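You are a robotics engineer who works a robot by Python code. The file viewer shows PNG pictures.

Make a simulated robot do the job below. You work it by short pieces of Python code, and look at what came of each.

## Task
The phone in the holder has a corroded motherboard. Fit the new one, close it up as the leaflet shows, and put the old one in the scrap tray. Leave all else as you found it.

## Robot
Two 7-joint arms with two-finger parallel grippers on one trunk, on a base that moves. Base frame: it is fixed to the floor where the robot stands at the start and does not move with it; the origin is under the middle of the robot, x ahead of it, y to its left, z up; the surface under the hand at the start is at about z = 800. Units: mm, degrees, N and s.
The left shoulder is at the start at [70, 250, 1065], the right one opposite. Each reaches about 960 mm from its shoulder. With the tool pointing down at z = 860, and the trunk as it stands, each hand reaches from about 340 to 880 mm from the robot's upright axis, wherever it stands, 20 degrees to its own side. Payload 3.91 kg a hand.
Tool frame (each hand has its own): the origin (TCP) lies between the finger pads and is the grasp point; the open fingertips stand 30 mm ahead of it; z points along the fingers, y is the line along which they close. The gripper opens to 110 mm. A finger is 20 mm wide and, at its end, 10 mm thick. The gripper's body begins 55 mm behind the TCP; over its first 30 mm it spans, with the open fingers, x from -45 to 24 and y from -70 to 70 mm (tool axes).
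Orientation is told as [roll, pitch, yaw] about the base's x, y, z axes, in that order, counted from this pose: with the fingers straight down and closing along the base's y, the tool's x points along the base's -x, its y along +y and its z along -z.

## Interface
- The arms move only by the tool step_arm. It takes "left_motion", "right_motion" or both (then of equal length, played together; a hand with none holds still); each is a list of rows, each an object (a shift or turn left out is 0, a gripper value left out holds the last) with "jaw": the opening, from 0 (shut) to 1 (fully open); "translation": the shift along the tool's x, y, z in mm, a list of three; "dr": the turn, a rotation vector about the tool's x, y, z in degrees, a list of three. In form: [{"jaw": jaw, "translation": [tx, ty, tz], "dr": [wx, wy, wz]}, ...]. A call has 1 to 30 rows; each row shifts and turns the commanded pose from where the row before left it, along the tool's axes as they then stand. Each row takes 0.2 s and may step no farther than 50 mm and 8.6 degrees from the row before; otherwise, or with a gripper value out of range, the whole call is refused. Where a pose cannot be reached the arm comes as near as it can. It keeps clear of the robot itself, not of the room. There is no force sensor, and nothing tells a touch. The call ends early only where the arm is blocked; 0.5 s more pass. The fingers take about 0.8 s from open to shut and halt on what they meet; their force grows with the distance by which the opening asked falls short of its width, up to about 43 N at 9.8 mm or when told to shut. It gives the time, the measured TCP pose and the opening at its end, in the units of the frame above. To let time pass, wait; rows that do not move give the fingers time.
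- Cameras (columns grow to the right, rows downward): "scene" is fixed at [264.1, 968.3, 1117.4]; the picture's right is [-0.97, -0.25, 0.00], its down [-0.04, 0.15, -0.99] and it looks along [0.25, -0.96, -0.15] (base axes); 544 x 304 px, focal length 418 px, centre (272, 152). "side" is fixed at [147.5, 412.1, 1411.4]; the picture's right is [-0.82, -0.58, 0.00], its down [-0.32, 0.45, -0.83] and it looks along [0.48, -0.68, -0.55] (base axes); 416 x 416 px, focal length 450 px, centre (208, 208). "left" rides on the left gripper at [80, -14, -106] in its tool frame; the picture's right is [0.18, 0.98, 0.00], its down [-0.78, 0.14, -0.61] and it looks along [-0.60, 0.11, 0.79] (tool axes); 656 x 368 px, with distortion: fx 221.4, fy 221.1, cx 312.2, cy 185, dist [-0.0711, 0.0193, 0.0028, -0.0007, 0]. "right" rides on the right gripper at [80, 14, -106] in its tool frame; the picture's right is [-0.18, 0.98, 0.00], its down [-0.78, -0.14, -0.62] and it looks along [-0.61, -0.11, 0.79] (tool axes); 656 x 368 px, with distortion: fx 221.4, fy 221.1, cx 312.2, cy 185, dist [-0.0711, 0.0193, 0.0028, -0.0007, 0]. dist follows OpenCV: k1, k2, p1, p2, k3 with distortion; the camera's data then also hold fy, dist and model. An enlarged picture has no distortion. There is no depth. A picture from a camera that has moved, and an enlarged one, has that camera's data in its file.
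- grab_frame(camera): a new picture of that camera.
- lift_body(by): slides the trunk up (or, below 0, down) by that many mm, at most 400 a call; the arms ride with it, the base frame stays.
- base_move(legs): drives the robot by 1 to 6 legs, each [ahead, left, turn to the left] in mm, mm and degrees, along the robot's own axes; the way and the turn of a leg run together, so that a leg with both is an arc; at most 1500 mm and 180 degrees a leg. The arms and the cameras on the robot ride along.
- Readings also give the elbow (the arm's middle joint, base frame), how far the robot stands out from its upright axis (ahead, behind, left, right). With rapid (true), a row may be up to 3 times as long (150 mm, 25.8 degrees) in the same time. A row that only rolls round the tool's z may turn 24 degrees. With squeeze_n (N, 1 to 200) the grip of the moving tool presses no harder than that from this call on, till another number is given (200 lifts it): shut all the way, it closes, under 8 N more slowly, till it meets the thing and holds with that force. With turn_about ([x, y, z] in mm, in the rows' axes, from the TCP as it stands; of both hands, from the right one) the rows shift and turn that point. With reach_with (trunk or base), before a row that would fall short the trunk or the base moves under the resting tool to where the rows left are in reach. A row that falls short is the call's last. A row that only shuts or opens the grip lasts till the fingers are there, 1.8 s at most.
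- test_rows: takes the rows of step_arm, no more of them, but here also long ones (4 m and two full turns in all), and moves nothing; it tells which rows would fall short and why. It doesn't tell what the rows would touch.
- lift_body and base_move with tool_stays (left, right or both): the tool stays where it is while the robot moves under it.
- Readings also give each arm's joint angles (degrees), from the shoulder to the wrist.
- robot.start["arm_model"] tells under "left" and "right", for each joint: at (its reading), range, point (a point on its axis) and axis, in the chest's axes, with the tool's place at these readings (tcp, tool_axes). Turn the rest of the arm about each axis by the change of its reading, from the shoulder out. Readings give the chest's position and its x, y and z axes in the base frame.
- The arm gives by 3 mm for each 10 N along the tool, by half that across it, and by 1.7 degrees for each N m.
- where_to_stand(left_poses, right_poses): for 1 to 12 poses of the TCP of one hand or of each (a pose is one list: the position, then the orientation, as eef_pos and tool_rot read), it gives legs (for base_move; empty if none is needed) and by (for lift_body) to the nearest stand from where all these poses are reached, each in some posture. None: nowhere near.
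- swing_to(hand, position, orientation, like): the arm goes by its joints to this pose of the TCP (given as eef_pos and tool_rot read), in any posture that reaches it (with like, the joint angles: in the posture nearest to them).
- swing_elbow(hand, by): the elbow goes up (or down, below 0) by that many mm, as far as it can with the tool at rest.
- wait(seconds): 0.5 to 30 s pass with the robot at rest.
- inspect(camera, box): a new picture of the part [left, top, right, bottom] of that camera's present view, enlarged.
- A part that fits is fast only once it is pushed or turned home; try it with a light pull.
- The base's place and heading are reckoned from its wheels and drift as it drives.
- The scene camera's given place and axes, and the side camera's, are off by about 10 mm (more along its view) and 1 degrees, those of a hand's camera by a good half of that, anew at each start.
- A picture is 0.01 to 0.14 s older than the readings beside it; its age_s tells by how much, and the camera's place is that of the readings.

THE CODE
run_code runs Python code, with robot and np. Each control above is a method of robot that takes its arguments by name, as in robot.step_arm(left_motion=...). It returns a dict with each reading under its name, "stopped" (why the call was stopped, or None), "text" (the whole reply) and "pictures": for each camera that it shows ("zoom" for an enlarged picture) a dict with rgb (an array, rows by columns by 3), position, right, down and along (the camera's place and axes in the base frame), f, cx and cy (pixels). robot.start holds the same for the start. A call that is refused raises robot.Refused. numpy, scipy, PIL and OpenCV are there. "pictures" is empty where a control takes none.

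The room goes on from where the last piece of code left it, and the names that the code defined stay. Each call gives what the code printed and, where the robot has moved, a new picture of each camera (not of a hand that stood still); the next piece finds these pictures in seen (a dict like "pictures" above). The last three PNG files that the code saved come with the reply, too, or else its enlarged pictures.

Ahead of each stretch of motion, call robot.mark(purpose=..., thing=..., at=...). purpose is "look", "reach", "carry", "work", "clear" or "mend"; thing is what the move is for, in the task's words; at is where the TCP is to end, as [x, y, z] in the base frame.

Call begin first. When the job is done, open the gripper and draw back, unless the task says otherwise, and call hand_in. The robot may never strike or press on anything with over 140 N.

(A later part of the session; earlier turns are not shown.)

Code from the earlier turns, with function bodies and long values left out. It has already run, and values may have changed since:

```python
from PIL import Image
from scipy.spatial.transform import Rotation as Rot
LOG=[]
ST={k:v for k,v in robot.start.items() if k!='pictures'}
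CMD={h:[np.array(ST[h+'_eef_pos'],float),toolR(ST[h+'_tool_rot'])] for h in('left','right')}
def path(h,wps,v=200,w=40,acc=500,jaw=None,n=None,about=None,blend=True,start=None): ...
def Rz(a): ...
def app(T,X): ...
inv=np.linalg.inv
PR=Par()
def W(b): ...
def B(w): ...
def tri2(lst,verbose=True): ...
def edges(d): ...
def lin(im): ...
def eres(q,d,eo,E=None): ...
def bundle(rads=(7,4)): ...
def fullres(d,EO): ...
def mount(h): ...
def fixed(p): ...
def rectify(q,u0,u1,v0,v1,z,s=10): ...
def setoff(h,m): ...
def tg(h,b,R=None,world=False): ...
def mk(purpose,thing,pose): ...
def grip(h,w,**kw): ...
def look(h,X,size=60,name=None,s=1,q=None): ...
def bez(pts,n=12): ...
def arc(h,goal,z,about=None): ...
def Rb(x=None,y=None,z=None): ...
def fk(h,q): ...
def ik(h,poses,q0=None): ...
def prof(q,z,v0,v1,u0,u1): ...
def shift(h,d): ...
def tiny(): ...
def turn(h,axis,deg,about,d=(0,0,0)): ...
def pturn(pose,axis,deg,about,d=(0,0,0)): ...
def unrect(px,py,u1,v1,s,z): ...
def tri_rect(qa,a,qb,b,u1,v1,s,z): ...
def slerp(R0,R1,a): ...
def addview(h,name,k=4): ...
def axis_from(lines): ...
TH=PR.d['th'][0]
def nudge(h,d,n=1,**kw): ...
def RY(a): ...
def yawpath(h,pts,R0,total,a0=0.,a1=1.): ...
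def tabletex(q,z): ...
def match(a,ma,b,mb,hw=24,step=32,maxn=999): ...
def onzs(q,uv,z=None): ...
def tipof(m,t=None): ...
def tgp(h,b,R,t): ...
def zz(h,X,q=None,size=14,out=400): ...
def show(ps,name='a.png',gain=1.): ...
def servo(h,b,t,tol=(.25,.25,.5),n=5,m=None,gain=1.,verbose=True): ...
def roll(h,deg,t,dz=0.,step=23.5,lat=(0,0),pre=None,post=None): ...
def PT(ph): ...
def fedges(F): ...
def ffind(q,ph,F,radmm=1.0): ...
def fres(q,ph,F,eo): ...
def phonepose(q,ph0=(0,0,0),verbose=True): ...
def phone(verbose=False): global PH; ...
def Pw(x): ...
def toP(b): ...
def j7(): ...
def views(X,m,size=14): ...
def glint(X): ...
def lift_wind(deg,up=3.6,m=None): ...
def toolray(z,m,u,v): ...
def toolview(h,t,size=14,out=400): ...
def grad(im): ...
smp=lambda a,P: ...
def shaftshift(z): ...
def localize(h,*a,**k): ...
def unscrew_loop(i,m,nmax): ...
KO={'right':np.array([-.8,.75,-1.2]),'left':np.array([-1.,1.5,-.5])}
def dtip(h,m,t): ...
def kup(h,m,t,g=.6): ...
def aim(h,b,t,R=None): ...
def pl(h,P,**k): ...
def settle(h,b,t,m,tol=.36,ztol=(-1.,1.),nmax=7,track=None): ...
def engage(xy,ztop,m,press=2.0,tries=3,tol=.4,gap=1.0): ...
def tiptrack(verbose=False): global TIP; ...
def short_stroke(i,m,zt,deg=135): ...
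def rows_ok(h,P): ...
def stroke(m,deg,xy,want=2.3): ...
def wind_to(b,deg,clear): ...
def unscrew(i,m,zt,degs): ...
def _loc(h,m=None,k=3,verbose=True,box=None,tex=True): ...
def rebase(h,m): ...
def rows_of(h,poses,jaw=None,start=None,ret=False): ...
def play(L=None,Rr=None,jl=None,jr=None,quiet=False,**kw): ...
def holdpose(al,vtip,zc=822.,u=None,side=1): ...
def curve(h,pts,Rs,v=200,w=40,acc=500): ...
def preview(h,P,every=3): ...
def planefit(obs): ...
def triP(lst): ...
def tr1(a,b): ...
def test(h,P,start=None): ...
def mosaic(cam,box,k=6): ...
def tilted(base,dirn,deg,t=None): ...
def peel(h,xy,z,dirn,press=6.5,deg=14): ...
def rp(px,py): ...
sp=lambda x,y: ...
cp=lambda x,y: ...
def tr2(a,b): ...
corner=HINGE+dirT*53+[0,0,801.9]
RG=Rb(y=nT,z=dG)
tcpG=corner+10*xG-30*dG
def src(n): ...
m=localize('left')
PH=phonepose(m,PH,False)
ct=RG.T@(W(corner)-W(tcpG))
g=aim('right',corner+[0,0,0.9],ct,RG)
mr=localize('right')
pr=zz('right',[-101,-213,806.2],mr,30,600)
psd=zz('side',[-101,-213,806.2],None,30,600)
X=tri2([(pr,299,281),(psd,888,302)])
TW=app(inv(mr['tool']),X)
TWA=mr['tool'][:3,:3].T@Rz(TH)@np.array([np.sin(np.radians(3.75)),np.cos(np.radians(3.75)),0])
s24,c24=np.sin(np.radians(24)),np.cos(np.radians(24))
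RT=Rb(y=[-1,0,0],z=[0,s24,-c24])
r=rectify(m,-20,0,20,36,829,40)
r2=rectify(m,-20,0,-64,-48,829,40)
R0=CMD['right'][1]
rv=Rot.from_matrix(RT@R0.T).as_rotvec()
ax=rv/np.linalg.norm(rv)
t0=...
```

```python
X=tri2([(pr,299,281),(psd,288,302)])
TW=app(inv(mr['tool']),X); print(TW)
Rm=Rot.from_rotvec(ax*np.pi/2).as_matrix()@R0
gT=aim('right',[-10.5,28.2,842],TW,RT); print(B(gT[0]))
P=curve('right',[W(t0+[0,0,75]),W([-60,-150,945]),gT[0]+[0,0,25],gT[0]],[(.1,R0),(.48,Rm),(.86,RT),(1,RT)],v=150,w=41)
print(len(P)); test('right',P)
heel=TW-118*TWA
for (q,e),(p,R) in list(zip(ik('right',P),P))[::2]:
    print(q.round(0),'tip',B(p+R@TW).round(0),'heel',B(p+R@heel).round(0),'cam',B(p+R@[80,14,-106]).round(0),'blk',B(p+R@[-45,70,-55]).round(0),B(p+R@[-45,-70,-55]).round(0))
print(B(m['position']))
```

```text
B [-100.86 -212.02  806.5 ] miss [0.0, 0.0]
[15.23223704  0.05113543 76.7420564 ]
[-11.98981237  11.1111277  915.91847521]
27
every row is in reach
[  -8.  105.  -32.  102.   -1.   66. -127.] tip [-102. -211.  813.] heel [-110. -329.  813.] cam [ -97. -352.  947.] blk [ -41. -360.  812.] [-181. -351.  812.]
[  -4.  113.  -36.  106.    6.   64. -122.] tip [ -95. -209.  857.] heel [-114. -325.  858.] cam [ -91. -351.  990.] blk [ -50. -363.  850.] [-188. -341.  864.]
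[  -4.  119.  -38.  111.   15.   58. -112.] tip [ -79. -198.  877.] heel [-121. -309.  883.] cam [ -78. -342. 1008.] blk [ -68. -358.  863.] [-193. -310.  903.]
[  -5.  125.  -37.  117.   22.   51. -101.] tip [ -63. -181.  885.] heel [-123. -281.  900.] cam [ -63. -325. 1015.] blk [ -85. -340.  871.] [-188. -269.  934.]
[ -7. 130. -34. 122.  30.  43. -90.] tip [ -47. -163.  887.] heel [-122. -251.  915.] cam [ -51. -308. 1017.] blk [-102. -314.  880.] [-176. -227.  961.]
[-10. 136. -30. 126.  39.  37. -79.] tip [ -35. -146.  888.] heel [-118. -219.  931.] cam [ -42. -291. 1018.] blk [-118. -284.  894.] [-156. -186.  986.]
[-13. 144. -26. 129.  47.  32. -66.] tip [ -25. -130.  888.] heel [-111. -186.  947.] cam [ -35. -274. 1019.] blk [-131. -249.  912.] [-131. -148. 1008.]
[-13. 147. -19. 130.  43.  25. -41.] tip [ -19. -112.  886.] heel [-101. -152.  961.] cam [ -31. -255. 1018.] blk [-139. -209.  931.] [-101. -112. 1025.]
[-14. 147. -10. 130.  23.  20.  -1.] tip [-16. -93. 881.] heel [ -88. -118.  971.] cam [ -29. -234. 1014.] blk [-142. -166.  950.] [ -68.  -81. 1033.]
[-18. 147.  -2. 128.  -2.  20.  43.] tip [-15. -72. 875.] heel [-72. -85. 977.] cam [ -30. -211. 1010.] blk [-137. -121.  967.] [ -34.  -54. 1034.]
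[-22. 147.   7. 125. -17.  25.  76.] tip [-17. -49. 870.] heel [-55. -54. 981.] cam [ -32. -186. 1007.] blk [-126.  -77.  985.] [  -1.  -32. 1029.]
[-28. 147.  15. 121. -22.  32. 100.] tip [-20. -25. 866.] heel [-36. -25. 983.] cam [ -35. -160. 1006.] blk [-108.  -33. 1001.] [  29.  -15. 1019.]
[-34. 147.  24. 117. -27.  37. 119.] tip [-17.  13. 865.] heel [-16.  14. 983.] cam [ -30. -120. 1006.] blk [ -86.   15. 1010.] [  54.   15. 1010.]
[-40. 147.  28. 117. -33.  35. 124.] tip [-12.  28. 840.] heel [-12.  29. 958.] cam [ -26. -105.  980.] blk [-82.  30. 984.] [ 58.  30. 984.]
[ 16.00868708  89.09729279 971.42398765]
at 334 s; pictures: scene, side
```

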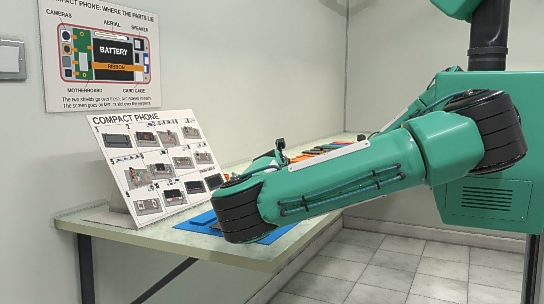

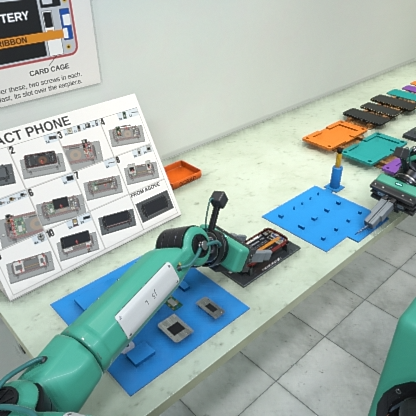

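```python
mk('reach','ribbon',gT)
play(Rr=P)
mr=localize('right'); ml=localize('left')
T=B(app(mr['tool'],TW)); print(T)
show([zz('right',T,mr,24,500),zz('left',T,ml,24,500),zz('side',T,None,24,500)])
```

```text
right t 340.0 pos [ 481.1 -241.1  915.9] rot [0.2, -23.9, 78.1] w 1.0 err [-1.6 -0.7  0. ] [-0.03  0.13 -0.36] q [-39.2, 146.1, 28.0, 117.9, -34.8, 34.9, 125.7]
right loc n 8 4 37 med 0.05 0.28 0.1 sd 0.1 B [-12.62  10.75 915.52] -cmd [-0.63 -0.34 -0.35] [-0.09  0.12  0.04]
left loc n 8 3 84 med 0.03 0.17 0.07 sd 0.07 B [  0.2   33.47 844.54] -cmd [0.4  0.24 2.56] [-0.06 -0.3  -0.13]
[-12.91416758  27.90949253 839.19137499]
at 340 s; pictures: scene, right, side, a.png
```

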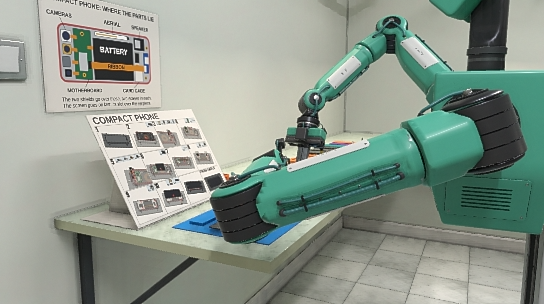

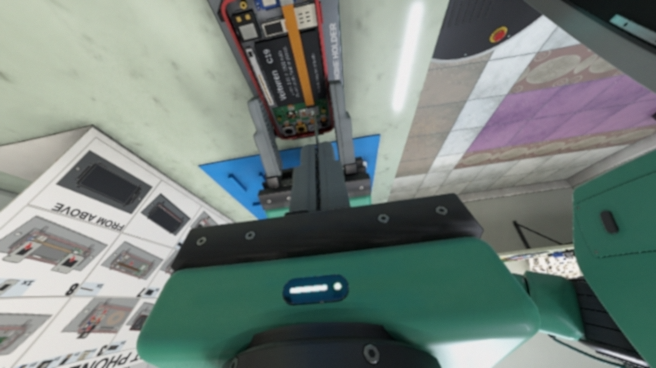

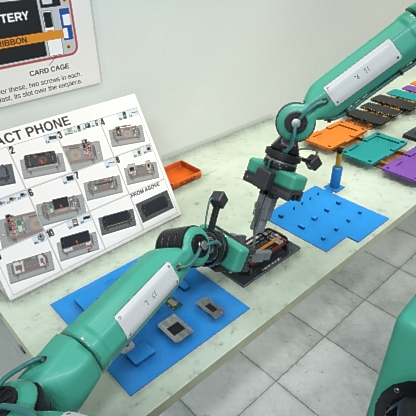

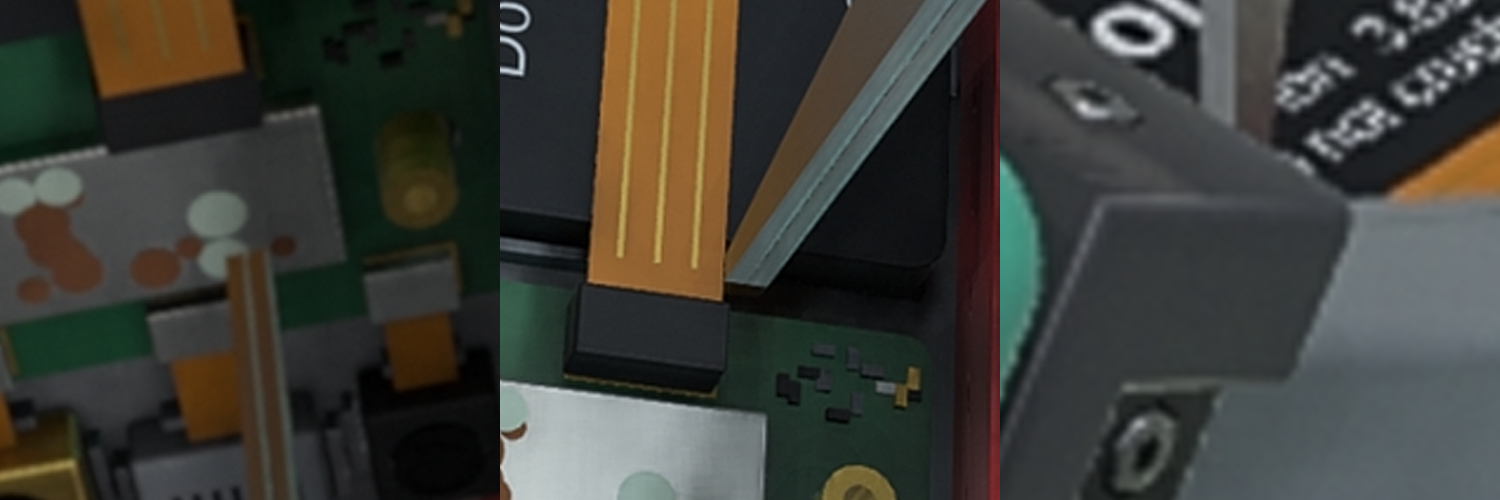

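```python
a=zz('right',T,mr,24,500); b=zz('left',T,ml,24,500)
def shiftcam(p,d):
    q=dict(p); q['position']=p['position']+Rz(TH)@np.array(d,float); return q
def tiptri(a,pa,b,pb,w=1.4,verbose=True):
    return B(tri2([(shiftcam(a,[0,w/2,0]),*pa),(shiftcam(b,[0,-w/2,0]),*pb)],verbose))
for pa,pb in (((103,98),(84,284)),((253,70),(229,300)),((108,152),(77,346)),((261,124),(225,363))): tri2([(a,*pa),(b,*pb)])
t1=tiptri(a,(249,253),b,(245,287)); print(app(inv(mr['tool']),W(t1)))
a2=zz('right',t1,mr,8,500); b2=zz('left',t1,ml,8,500)
show([np.clip(a2['rgb']*2.,0,255),b2])
```

```text
B [ -6.68  26.33 828.88] miss [0.04, 0.04]
B [-14.19  26.18 829.09] miss [0.01, 0.01]
B [ -6.43  29.75 828.86] miss [0.1, 0.1]
B [-14.11  29.64 829.02] miss [0.05, 0.05]
B [-12.82  29.05 838.91] miss [0.0, 0.0]
[14.30276673 -0.04207791 77.45776018]
at 340 s; pictures: a.png
```

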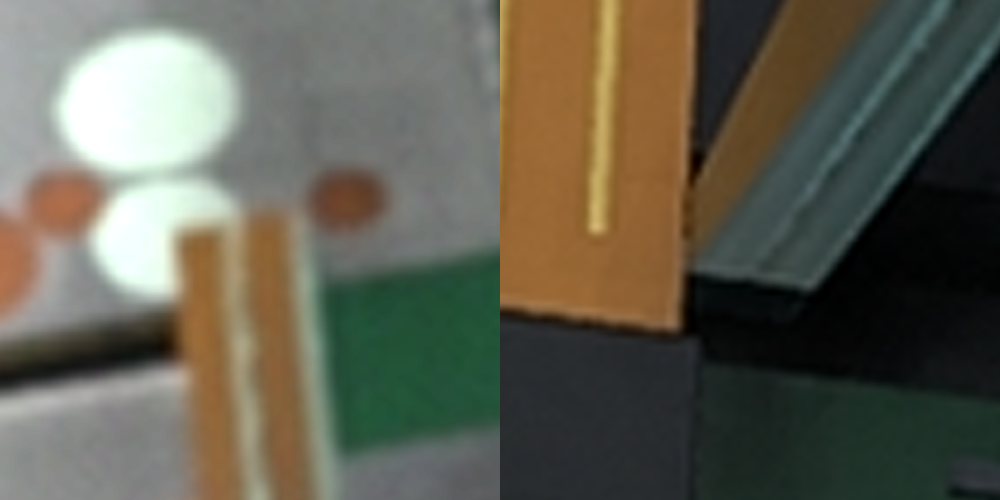

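```python
def gam(p,g=.5):
    im=p['rgb'] if isinstance(p,dict) else p
    im=im.astype(float); lo=np.percentile(im,.5); hi=np.percentile(im,99.7)
    return (np.clip((im-lo)/(hi-lo),0,1)**g*255).astype(np.uint8)
a2=zz('right',t1,mr,6,600); b2=zz('left',t1,ml,6,600)
show([gam(a2,.9),gam(b2,.5)])
show([zz('scene',t1+[0,0,30],None,120,600),zz('side',t1+[0,0,40],None,140,600)],'b.png')
```

```text
at 340 s; pictures: a.png, b.png
```

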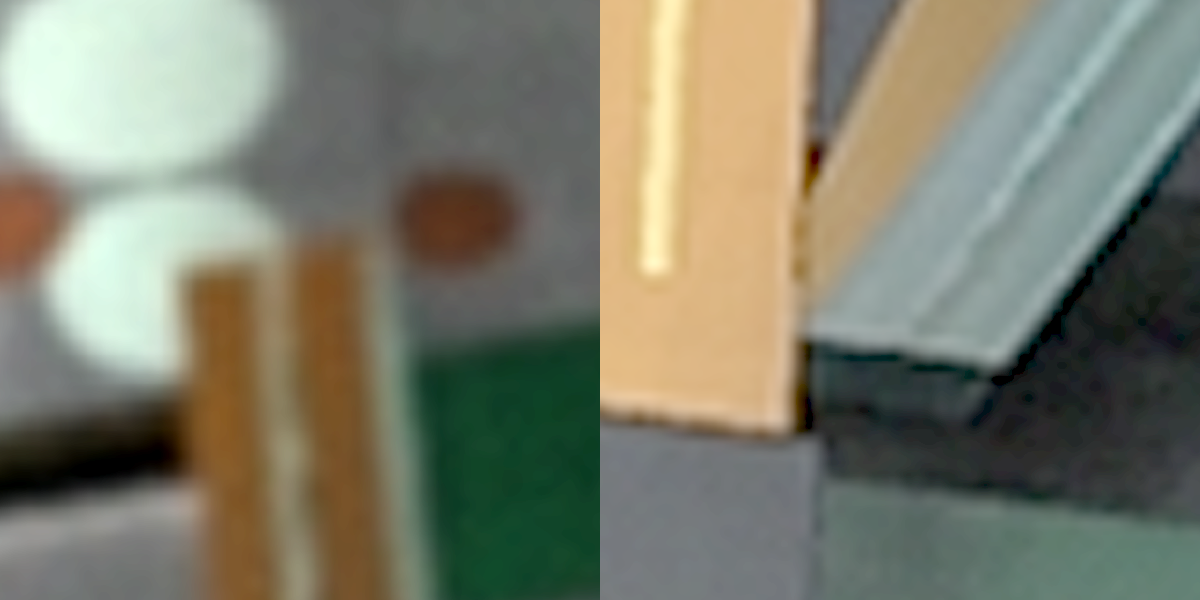

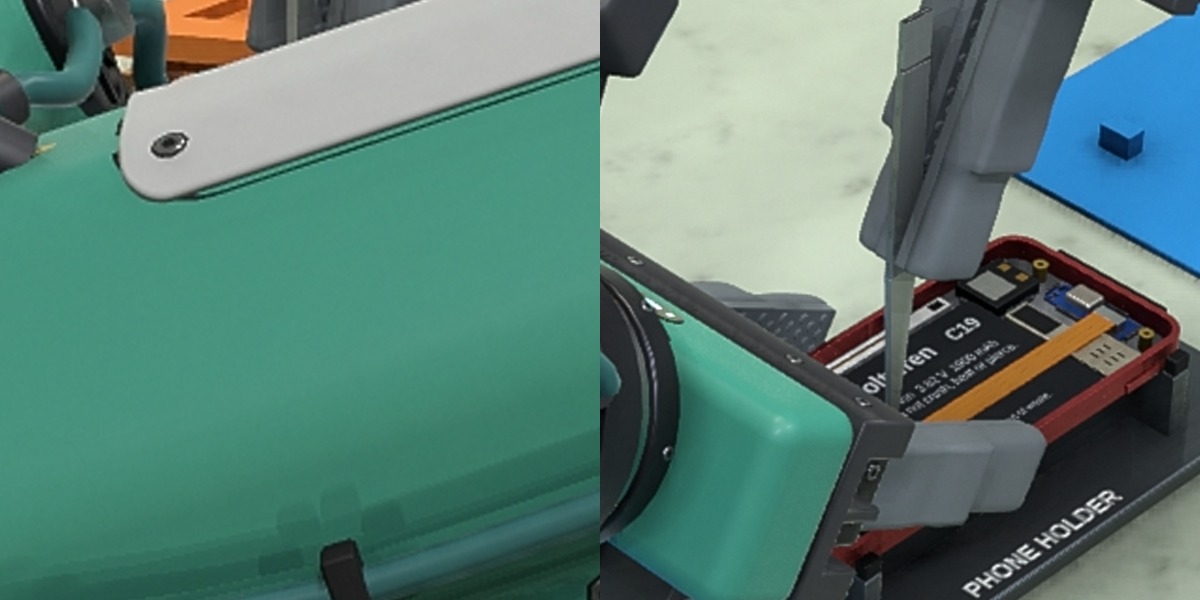

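```python
TW=app(inv(mr['tool']),W(t1)); TW_MR0=mr
kup('right',mr,TW,1.); print(KO)
RPLUG=np.array([-10.37,28.0,829.0])
IN4={'R':mr,'L':ml}
g=aim('right',RPLUG+[0,0,2.3],TW)
pl('right',path('right',[g],v=30))
grip('right',7.7)
mr=localize('right')
T=B(app(mr['tool'],TW)); print(T)
a=zz('right',T,mr,20,600); b=zz('left',T,ml,20,600)
show([gam(a,.8),gam(b,.7)])
```

```text
{'right': array([-0.80315595, -0.45435339, -0.37755554]), 'left': array([ 0.45751899,  0.26045131, -0.06158882])}
right t 346.0 pos [ 484.  -242.5  909.2] rot [0.1, -23.4, 78.1] w 8.4 err [-0.9 -0.5  0.9] [-0.54  0.14 -0.4 ] q [-41.1, 144.8, 29.5, 117.5, -38.6, 35.4, 128.3]
right loc n 8 3 39 med 0.05 0.32 0.11 sd 0.12 B [ -9.69   9.89 908.53] -cmd [-0.19 -0.08  0.26] [-0.47  0.05 -0.04]
[ -9.76123807  27.68245503 831.79317496]
at 346 s; pictures: scene, right, side, a.png
```

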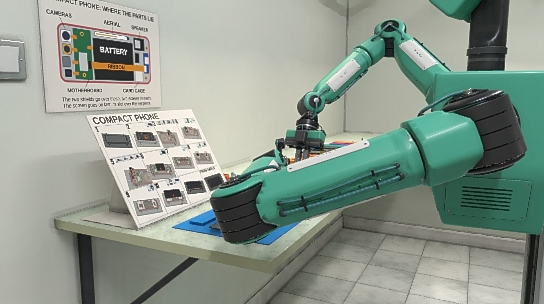

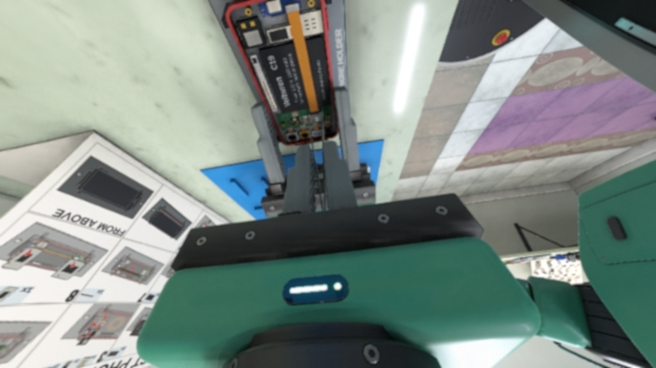

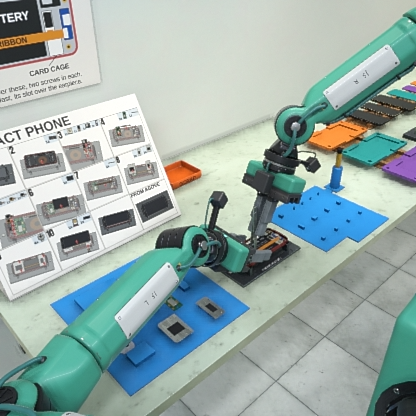

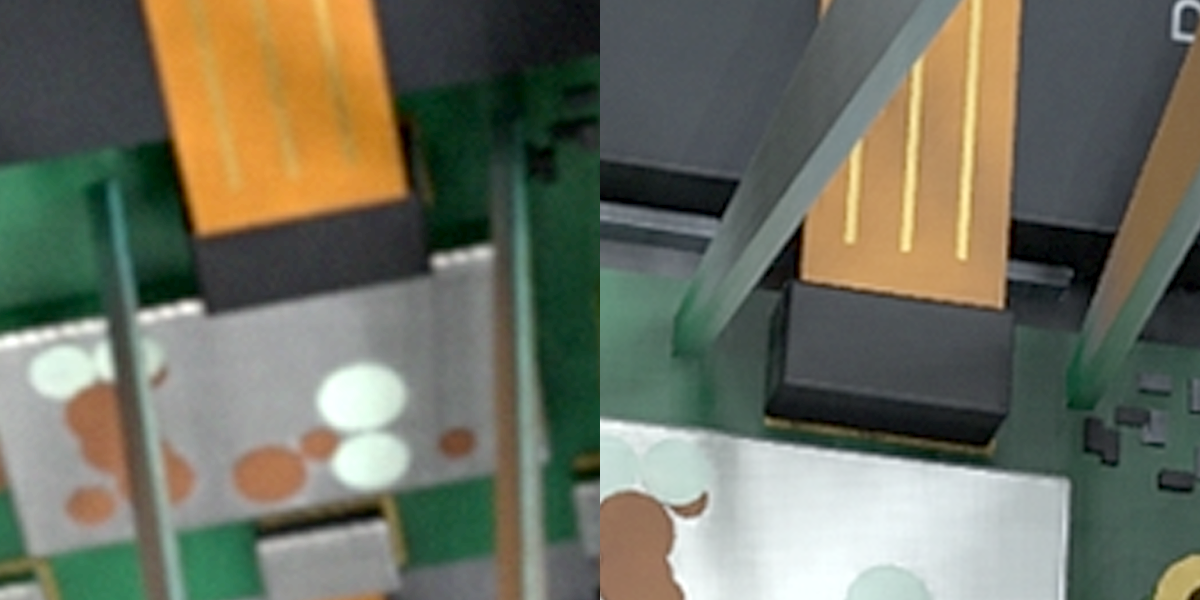

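```python
ta=tiptri(a,(103,183),b,(85,355)); tb=tiptri(a,(508,118),b,(480,405))
print(app(inv(mr['tool']),W((ta+tb)/2)),np.linalg.norm(ta-tb))
print(type(LOG),len(LOG)); print(LOG[-1] if not isinstance(LOG[-1],dict) else list(LOG[-1].keys()))
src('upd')
show([zz('side',T+[0,0,60],None,140,700),zz('right',T+[0,0,45],mr,60,700)],'b.png')
```

```text
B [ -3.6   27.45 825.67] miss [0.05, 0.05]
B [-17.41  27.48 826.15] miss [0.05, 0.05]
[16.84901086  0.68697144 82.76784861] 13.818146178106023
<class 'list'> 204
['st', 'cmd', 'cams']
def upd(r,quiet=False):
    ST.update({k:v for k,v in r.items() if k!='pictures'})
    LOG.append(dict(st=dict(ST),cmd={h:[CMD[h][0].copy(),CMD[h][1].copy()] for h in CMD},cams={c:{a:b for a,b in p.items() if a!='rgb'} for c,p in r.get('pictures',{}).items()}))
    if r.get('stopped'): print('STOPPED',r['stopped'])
at 346 s; pictures: b.png
```

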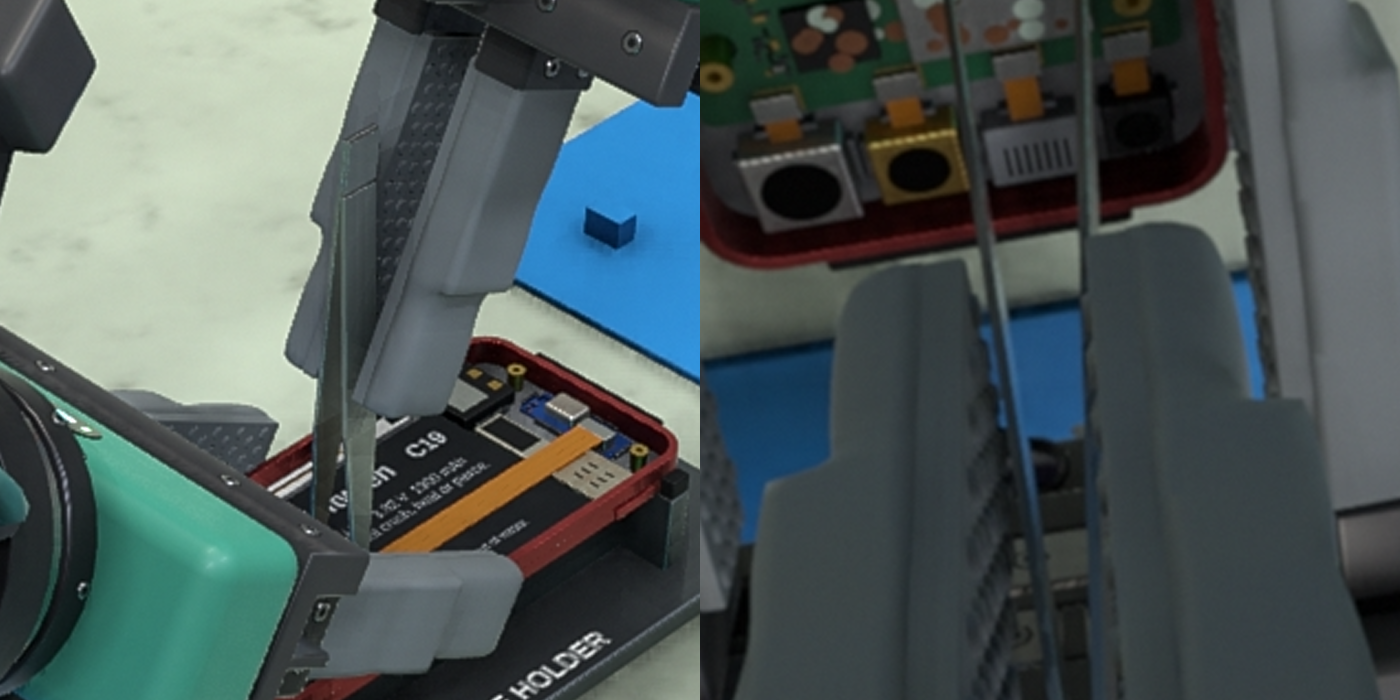

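```python
pw=None
for e in LOG:
    w=(e['st']['left_width'],e['st']['right_width'])
    if pw is None or abs(w[0]-pw[0])>.05 or abs(w[1]-pw[1])>.05: print(round(e['st']['time_s'],1),w,end=' | ')
    pw=w
print(); print(ST['text'])
print([ (round(e['st']['time_s'],2)) for e in LOG[-8:]])
```

```text
2.4 (50.3, 109.9) | 4.8 (40.0, 109.9) | 5.6 (30.2, 109.9) | 6.2 (18.3, 109.9) | 17.1 (18.3, 82.0) | 18.6 (18.3, 69.8) | 19.5 (18.3, 58.9) | 20.7 (18.3, 58.7) | 21.3 (18.3, 59.2) | 21.8 (18.3, 59.0) | 22.8 (18.3, 80.0) | 36.4 (18.3, 39.9) | 37.9 (18.3, 25.9) | 39.3 (18.3, 12.8) | 253.8 (18.3, 30.2) | 258.1 (18.3, 81.8) | 259.2 (18.3, 70.1) | 260.0 (18.3, 58.5) | 262.5 (18.3, 80.5) | 292.6 (18.3, 59.3) | 308.0 (18.3, 80.2) | 323.8 (18.3, 28.6) | 325.8 (36.1, 28.6) | 328.8 (75.6, 28.6) | 330.3 (70.0, 28.6) | 331.1 (58.7, 28.6) | 332.7 (58.7, 21.7) | 333.0 (58.7, 21.0) | 334.2 (58.7, 1.0) | 346.0 (58.7, 8.4) | 
time_s: 346.0
left_eef_pos: [498.1, -224.8, 844.5]
left_tool_rot: [-0.5, 62.2, 77.7]
left_width: 58.7
left_joint angles: [69.3, 20.5, -83.2, 98.7, -82.0, 34.1, -31.6]
left_elbow: [476.8, 309.7, 927.1]
right_eef_pos: [484.0, -242.5, 909.2]
right_tool_rot: [0.1, -23.4, 78.1]
right_width: 8.4
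right_joint angles: [-41.1, 144.8, 29.5, 117.5, -38.6, 35.4, 128.3]
right_elbow: [230.5, -508.8, 1299.9]
right joints allow a turn about the tool's z of: [40.0, -320.0]
trunk travel left (down, up): [-496.0, 444.0]
robot x, y, heading: [-0.2, -3.2, -8.3]
stands out: [592.0, 290.0, 437.0, 557.0]
chest position: [2.3, -2.3, 1061.1]
chest axes: [[0.9902, -0.14, -0.0034], [0.14, 0.9902, 0.0007], [0.0032, -0.0011, 1.0]]
[331.1, 331.7, 332.7, 333.0, 334.2, 340.0, 340.9, 346.0]
at 346 s; pictures: none, as the robot has not moved
```

```python
TW=app(inv(mr['tool']),W((ta+tb)/2)); 
nudge('right',[0,0.4,1.7])
mr=localize('right')
T=B(app(mr['tool'],TW)); print(T)
a=zz('right',T,mr,20,600); b=zz('left',T,ml,20,600)
show([gam(a,.8),gam(b,.7)])
```

```text
right loc n 9 4 38 med 0.06 0.33 0.09 sd 0.11 B [ -9.89  11.18 910.51] -cmd [-0.39  0.77  0.52] [-0.5   0.04 -0.01]
[-10.70858954  28.71488892 827.88472043]
at 347 s; pictures: scene, side, a.png
```

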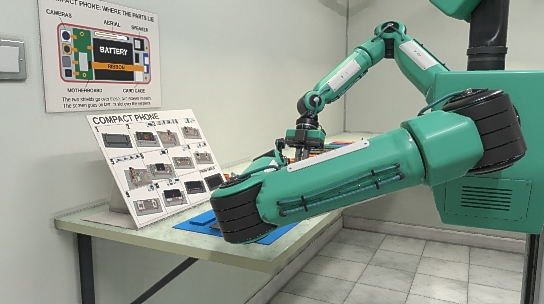

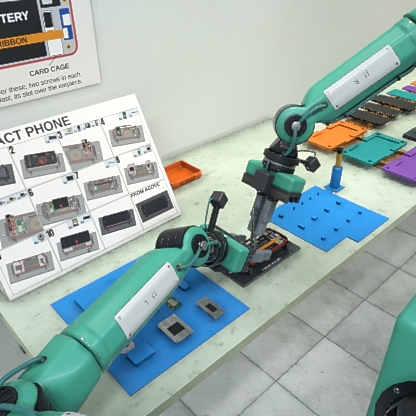

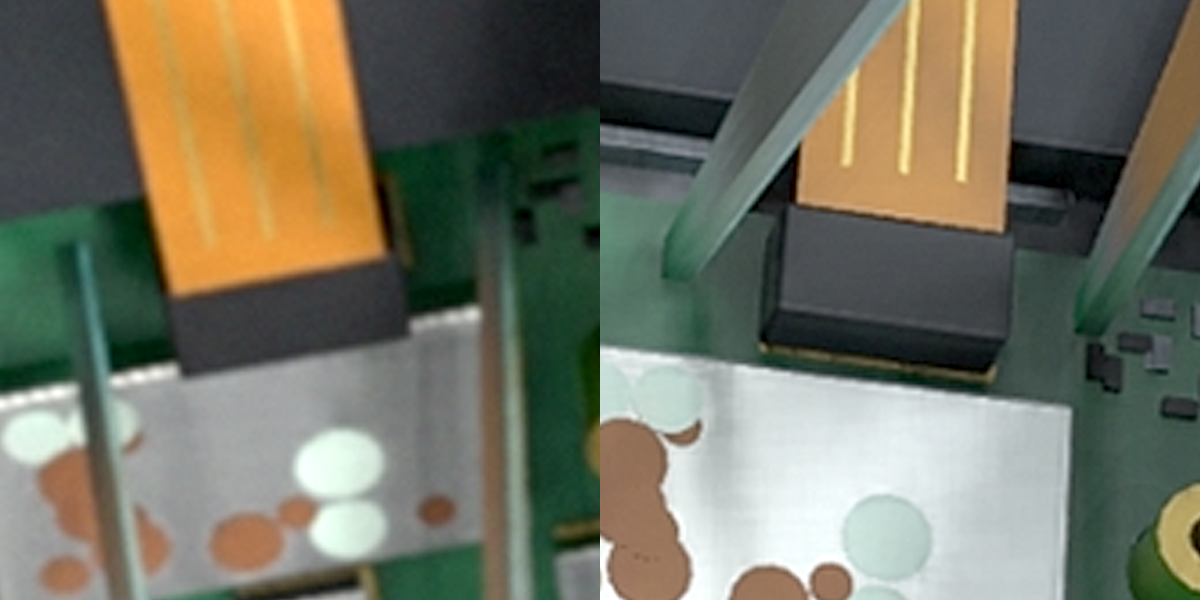

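```python
mk('work','ribbon',shift('right',[0,0,3]))
grip('right',0,squeeze_n=30)
mr=localize('right')
a=zz('right',RPLUG,mr,16,500); b=zz('left',RPLUG,ml,16,500); c=zz('left',[-10.5,-56,829],ml,16,500)
row1=np.concatenate([gam(a,.8),gam(b,.7),gam(c,.7)],1); MR_G=mr
pl('right',path('right',[shift('right',[0,0,3])],v=8))
mr=localize('right'); ml=localize('left')
a1=zz('right',RPLUG,mr,16,500); b1=zz('left',RPLUG,ml,16,500); c1=zz('left',[-10.5,-56,829],ml,16,500)
row2=np.concatenate([gam(a1,.8),gam(b1,.7),gam(c1,.7)],1)
Image.fromarray(np.concatenate([row1,row2],0)).save('a.png')
```

```text
right t 347.6 pos [ 483.1 -241.1  910.9] rot [0.2, -23.6, 78.2] w 4.2 err [-1.9  0.4  0.9] [-0.32  0.19 -0.26] q [-41.7, 144.0, 30.8, 117.5, -40.2, 36.4, 129.9]
right loc n 8 4 39 med 0.06 0.34 0.11 sd 0.12 B [-10.28  10.87 910.59] -cmd [-0.78  0.45  0.59] [-0.46  0.13 -0.02]
right loc n 8 3 38 med 0.06 0.32 0.13 sd 0.14 B [-10.07  11.29 913.17] -cmd [-0.58  0.87  0.22] [-0.24 -0.19 -0.05]
left loc n 7 3 81 med 0.03 0.18 0.07 sd 0.08 B [  0.18  33.64 844.62] -cmd [0.39 0.4  2.63] [-0.1  -0.28 -0.12]
at 348 s; pictures: scene, right, side, a.png
```

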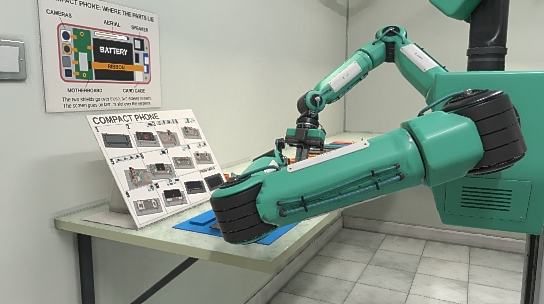

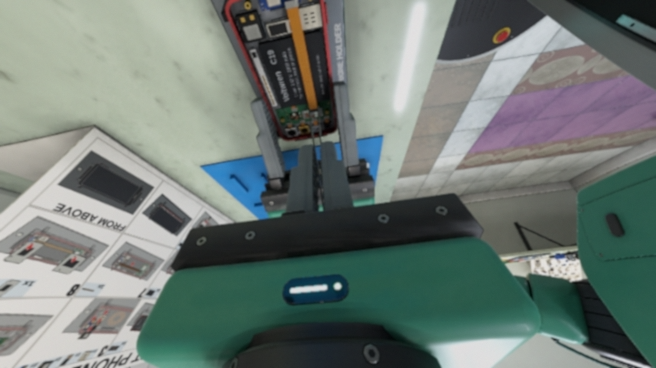

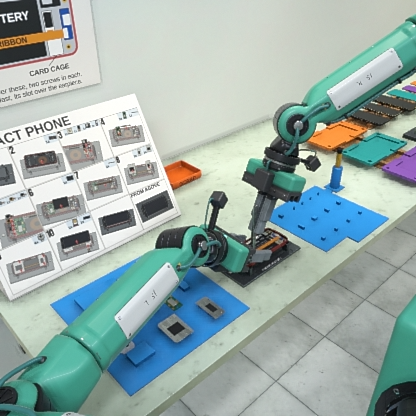

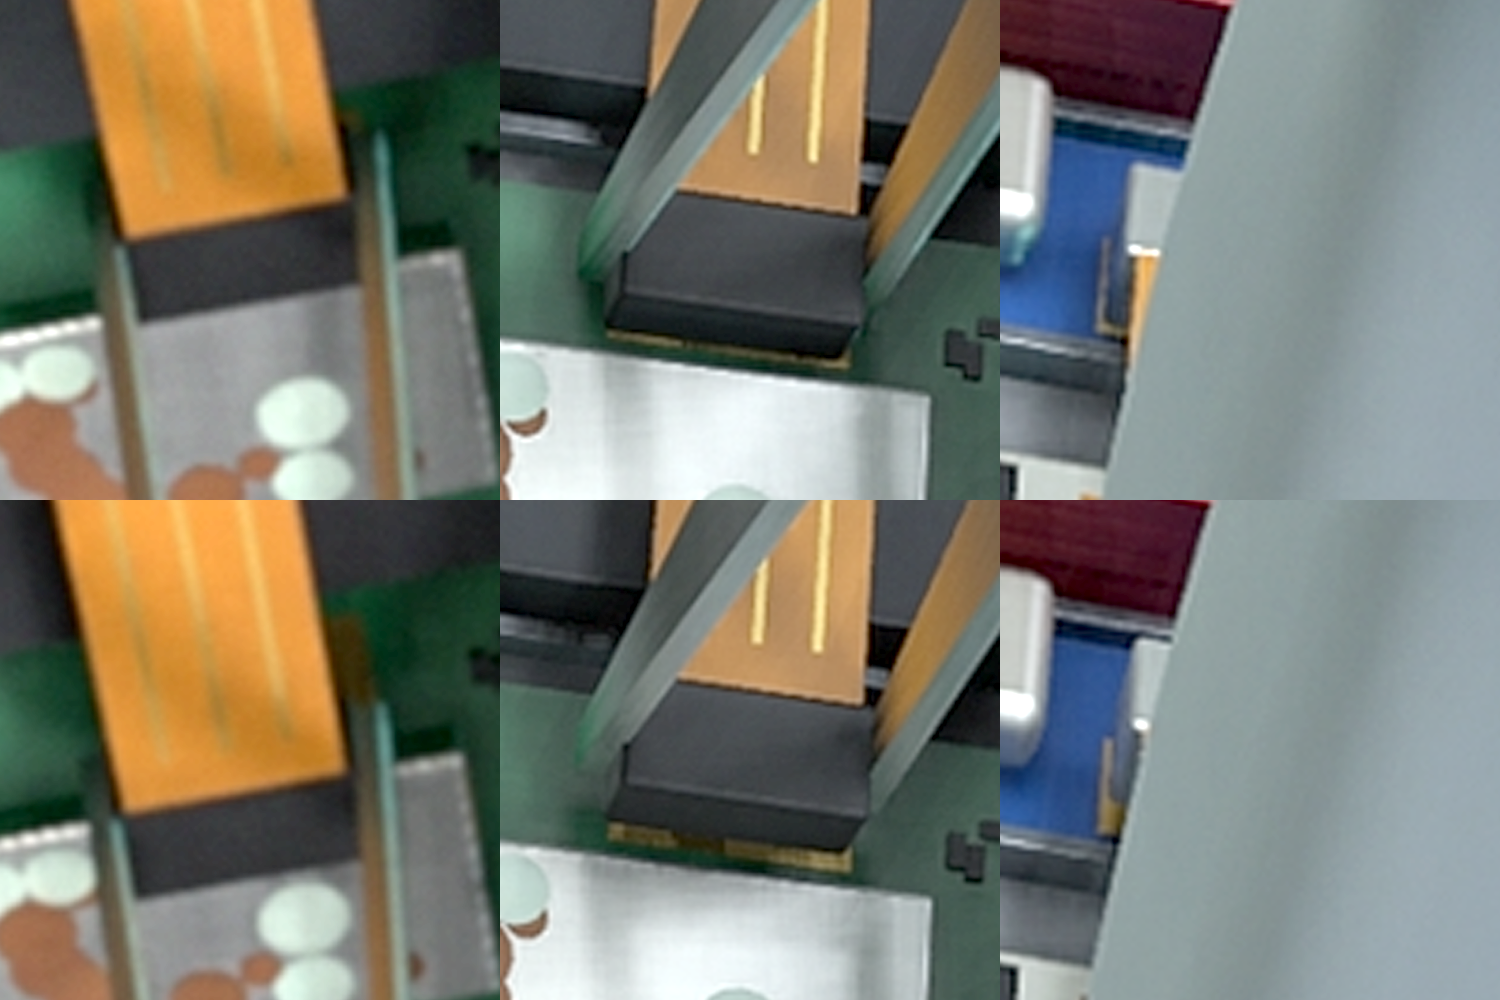

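```python
mk('carry','ribbon',shift('right',[0,0,14]))
pl('right',path('right',[shift('right',[0,0,14])],v=20))
mr=localize('right')
dz=B(app(mr['tool'],TW))-B(app(MR_G['tool'],TW)); print(dz)
Xn=RPLUG+dz; Xf=np.array([-10.5,-56.7,829])+dz
a=zz('right',Xn,mr,20,500); b=zz('left',Xn,ml,20,500); af=zz('right',Xf,mr,30,500); sf=zz('side',Xf,None,30,500)
Image.fromarray(np.concatenate([np.concatenate([gam(a,.8),gam(b,.7)],1),np.concatenate([gam(af,.8),gam(sf,.8)],1)],0)).save('a.png')
show([zz('side',(Xn+Xf)/2,None,110,800)],'b.png')
```

```text
right loc n 8 3 37 med 0.05 0.3 0.12 sd 0.15 B [ -9.47  11.13 928.03] -cmd [0.01 0.71 1.08] [-0.22 -0.24 -0.04]
[ 1.35374025  0.60047012 17.51880091]
at 350 s; pictures: scene, right, side, a.png, b.png
```

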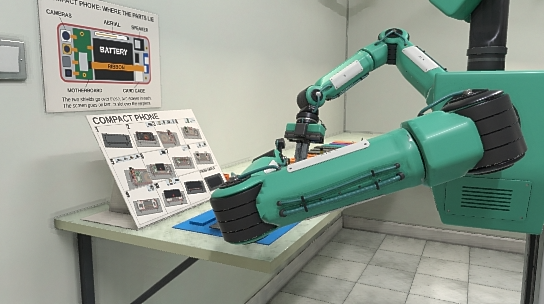

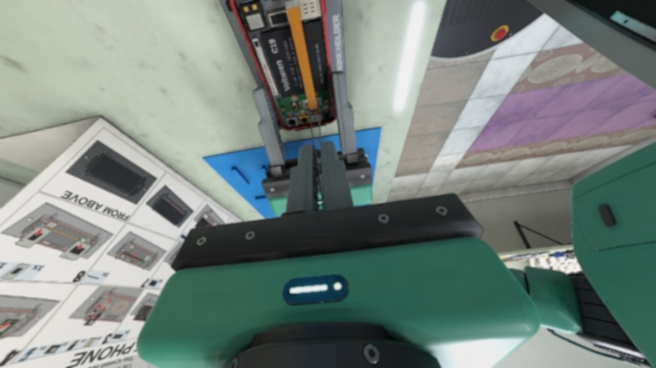

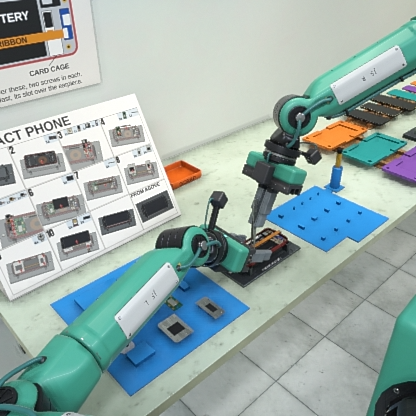

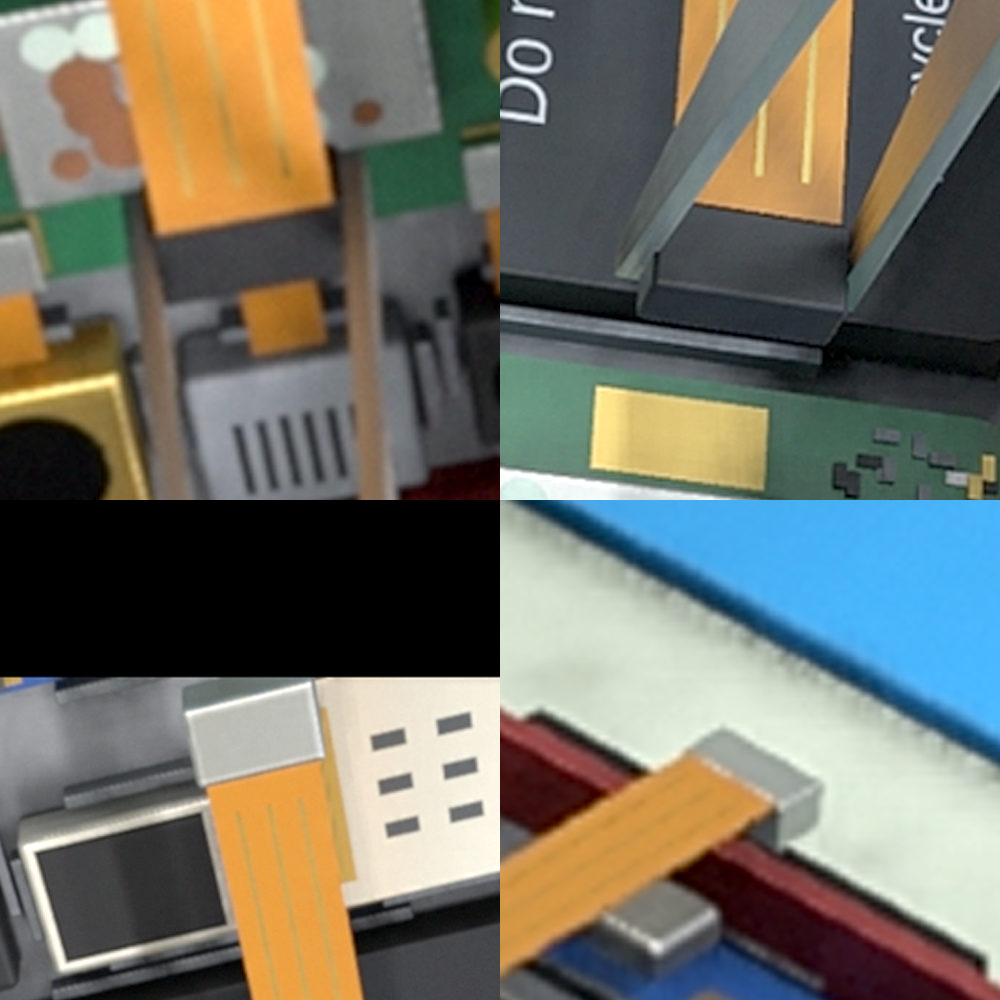

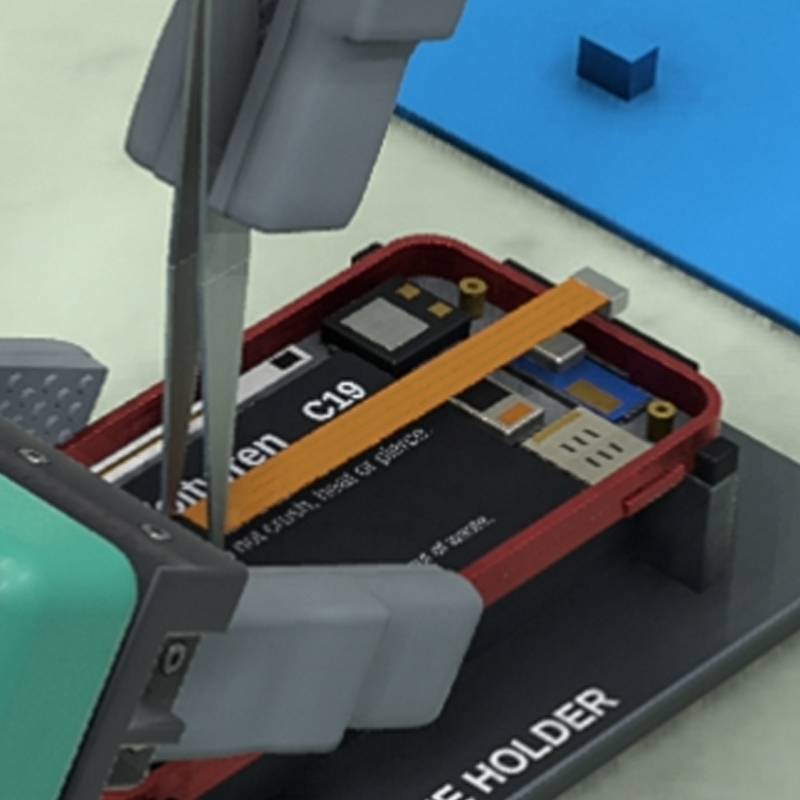

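```python
print({k:np.round(v,1) for k,v in PR.d.items() if not k in('left','right','side','scene')})
ta=tiptri(a,(135,197),b,(128,277)); 
TW=TW+1.95*TWA
print(B(app(mr['tool'],TW)))
kup('right',mr,TW,1.); print(KO)
RIB_AT=np.array([-30,-195,801.15])
g=aim('right',RIB_AT+[0,0,2.5],TW)
P=path('right',arc('right',g,CMD['right'][0][2]+8),v=150,acc=300); print(len(P)); preview('right',P,2)
print([B(p+R@TW).round(0).tolist() for p,R in P])
```

```text
{'L0': array([0. , 0.8, 0.6, 0. , 0. , 0. ]), 'R0': array([-0.6,  0.2,  0.9, -0. , -0. , -0.1]), 'L1': array([-0.4, -0. , -0.5, -0. , -0. ,  0.1]), 'gs': array([ 23. ,  45.9,  25.2, -63.2]), 'z': array([800.8, 803.3, 802.4]), 'fin': array([ 9.8, 30. ]), 'pA': array([ 682.4, -169.2]), 'pB': array([ 428.4, -118. ]), 'pC': array([734.4,  90.3]), 'pD': array([480.6, 140.9]), 'pE': array([ 561.3, -389.8]), 'pF': array([ 519.2, -599.6]), 'pG': array([ 380.8, -353.9]), 'pH': array([ 364.8, -431.5]), 'pI': array([ 337.4, -426.2]), 'pJ': array([ 310.8, -557.9]), 'pbf': array([579.8, -50.1]), 'pbn': array([537.9, -41.6]), 'phfl': array([ 553.2, -174.5]), 'phfr': array([ 518.2, -350.5]), 'phnl': array([ 466.6, -157. ]), 'phnr': array([ 431.3, -332.6]), 'th': array([-11.4]), 'P1': array([-57.6, -22.4, 171.5, 188.4]), 'P2': array([-57.6, -22.4, 237.3, 262.7]), 'P3': array([-54.6, -25.4, 310.7, 349.4]), 'P4': array([ 23. ,  57. , 167.8, 182.1]), 'P5': array([ 25.6,  63.8, 261.6, 348.4]), 'P6': array([ 88.1,  92. , 160.6, 195.3]), 'P7': array([131.7, 138.2, 152. , 204.2]), 'P8': array([105.7, 142.3, 261.7, 348.4]), 'Q1': array([ -63.3,  -56.7, -302.8, -297.2]), 'Q2': array([ -63.6,  -56.4, -252.5, -247.5]), 'Q3': array([ -63.2,  -56.8, -203.2, -196.8]), 'Q4': array([ -63.7,  -56.3, -153.8, -146.2]), 'Q5': array([  -4.8,    4.8, -304.1, -295.9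]), 'Q6': array([  -5.9,    5.9, -252.6, -247.4]), 'Q7': array([  -4.6,    4.6, -205.6, -194.5]), 'Q8': array([  -8.1,    8.1, -152.7, -147.3]), 'Q9': array([  54.8,   65.2, -153.3, -146.7]), 'MB': array([-90. , 169.9, 120.2, 384.9]), 'MS': array([ -90. ,   94.9, -334.9, -120.2]), 'MT': array([-118., -200.]), 'HP': array([-44.7,  44.7, -89.7,  89.7]), 'zz': array([801.1,   8.1,   2. ,   2.8]), 'org': array([ 492.2, -253.7,   -0. ,    0. ]), 'R1': array([-0.7,  0.1,  0.6,  0. , -0. ,  0.1]), 'L2': array([-0.4, -0.2,  0.1, -0. ,  0.1, -0.1])}
B [ -4.69  28.38 843.4 ] miss [0.01, 0.01]
[ -9.86558663  29.04354073 843.54379886]
{'right': array([0.38297321, 0.38292399, 1.00349668]), 'left': array([ 0.45751899,  0.26045131, -0.06158882])}
12
every row is in reach
[-44. 139.  38. 116. -46.  43. 134.] 0.0 [-10.  10. 932.] [[-207.0, -332.0, 1274.0], [-9.0, -67.0, 1106.0]]
[-42. 133.  35. 117. -47.  47. 131.] 0.0 [-13. -32. 935.] [[-233.0, -365.0, 1262.0], [-13.0, -109.0, 1109.0]]
[-38. 125.  31. 117. -49.  52. 126.] 0.0 [-18. -89. 935.] [[-270.0, -404.0, 1240.0], [-18.0, -166.0, 1108.0]]
[-33. 117.  27. 115. -51.  59. 121.] 0.0 [ -24. -146.  935.] [[-308.0, -436.0, 1213.0], [-23.0, -223.0, 1108.0]]
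[-28. 110.  23. 112. -54.  66. 116.] 0.0 [ -29. -202.  931.] [[-343.0, -461.0, 1179.0], [-28.0, -280.0, 1105.0]]
[-32. 108.  22. 112. -57.  63. 114.] 0.0 [ -30. -214.  893.] [[-341.0, -465.0, 1165.0], [-29.0, -291.0, 1066.0]]
[[-10.0, 28.0, 848.0], [-12.0, 13.0, 851.0], [-14.0, -13.0, 851.0], [-17.0, -42.0, 851.0], [-19.0, -70.0, 850.0], [-22.0, -99.0, 850.0], [-24.0, -128.0, 850.0], [-27.0, -156.0, 850.0], [-29.0, -184.0, 847.0], [-30.0, -195.0, 825.0], [-30.0, -195.0, 808.0], [-30.0, -195.0, 803.0]]
at 350 s; pictures: scene, side
```

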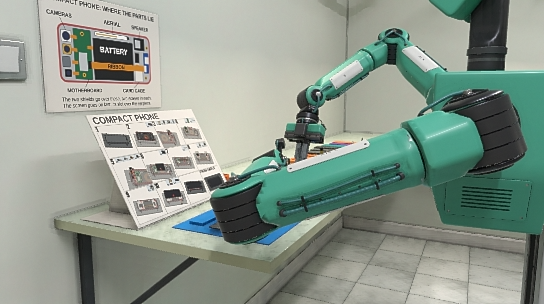

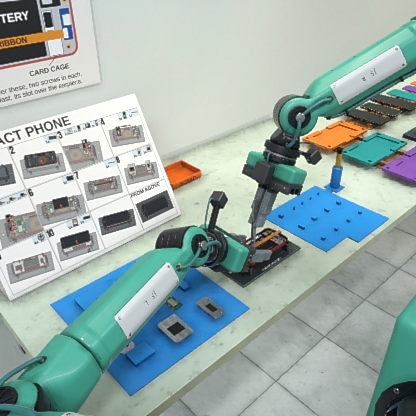

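```python
TW=app(inv(mr['tool']),W([-9.05,28.4,843.4])); print(TW)
kup('right',mr,TW,1.)
g=aim('right',RIB_AT+[0,0,4],TW)
P=path('right',arc('right',g,CMD['right'][0][2]+8),v=130,acc=200)
mk('carry','ribbon',aim('right',RIB_AT,TW))
play(Rr=P)
mr=localize('right'); T=B(app(mr['tool'],TW)); print(T)
show([gam(zz('right',T,mr,20,500),.8),gam(zz('side',T,None,20,500),.8),gam(zz('side',T+[0,-85,0],None,20,500),.8)])
```

```text
[18.29709273 -0.12549772 84.4208331 ]
right t 352.6 pos [ 417.5 -458.8  891.1] rot [-0.2, -23.8, 78.4] w 4.2 err [-2.7 -2.4  2.2] [-0.2  -0.21 -0.22] q [-28.7, 107.6, 19.4, 113.7, -57.6, 62.5, 114.9]
right loc n 15 0 98 med 0.09 None 0.07 sd 0.04 B [ -29.83 -213.82  890.91] -cmd [ 0.6  -0.79  2.18] [-0.29 -0.2   0.02]
[ -29.48832684 -196.65236824  806.25604177]
at 353 s; pictures: scene, right, side, a.png
```

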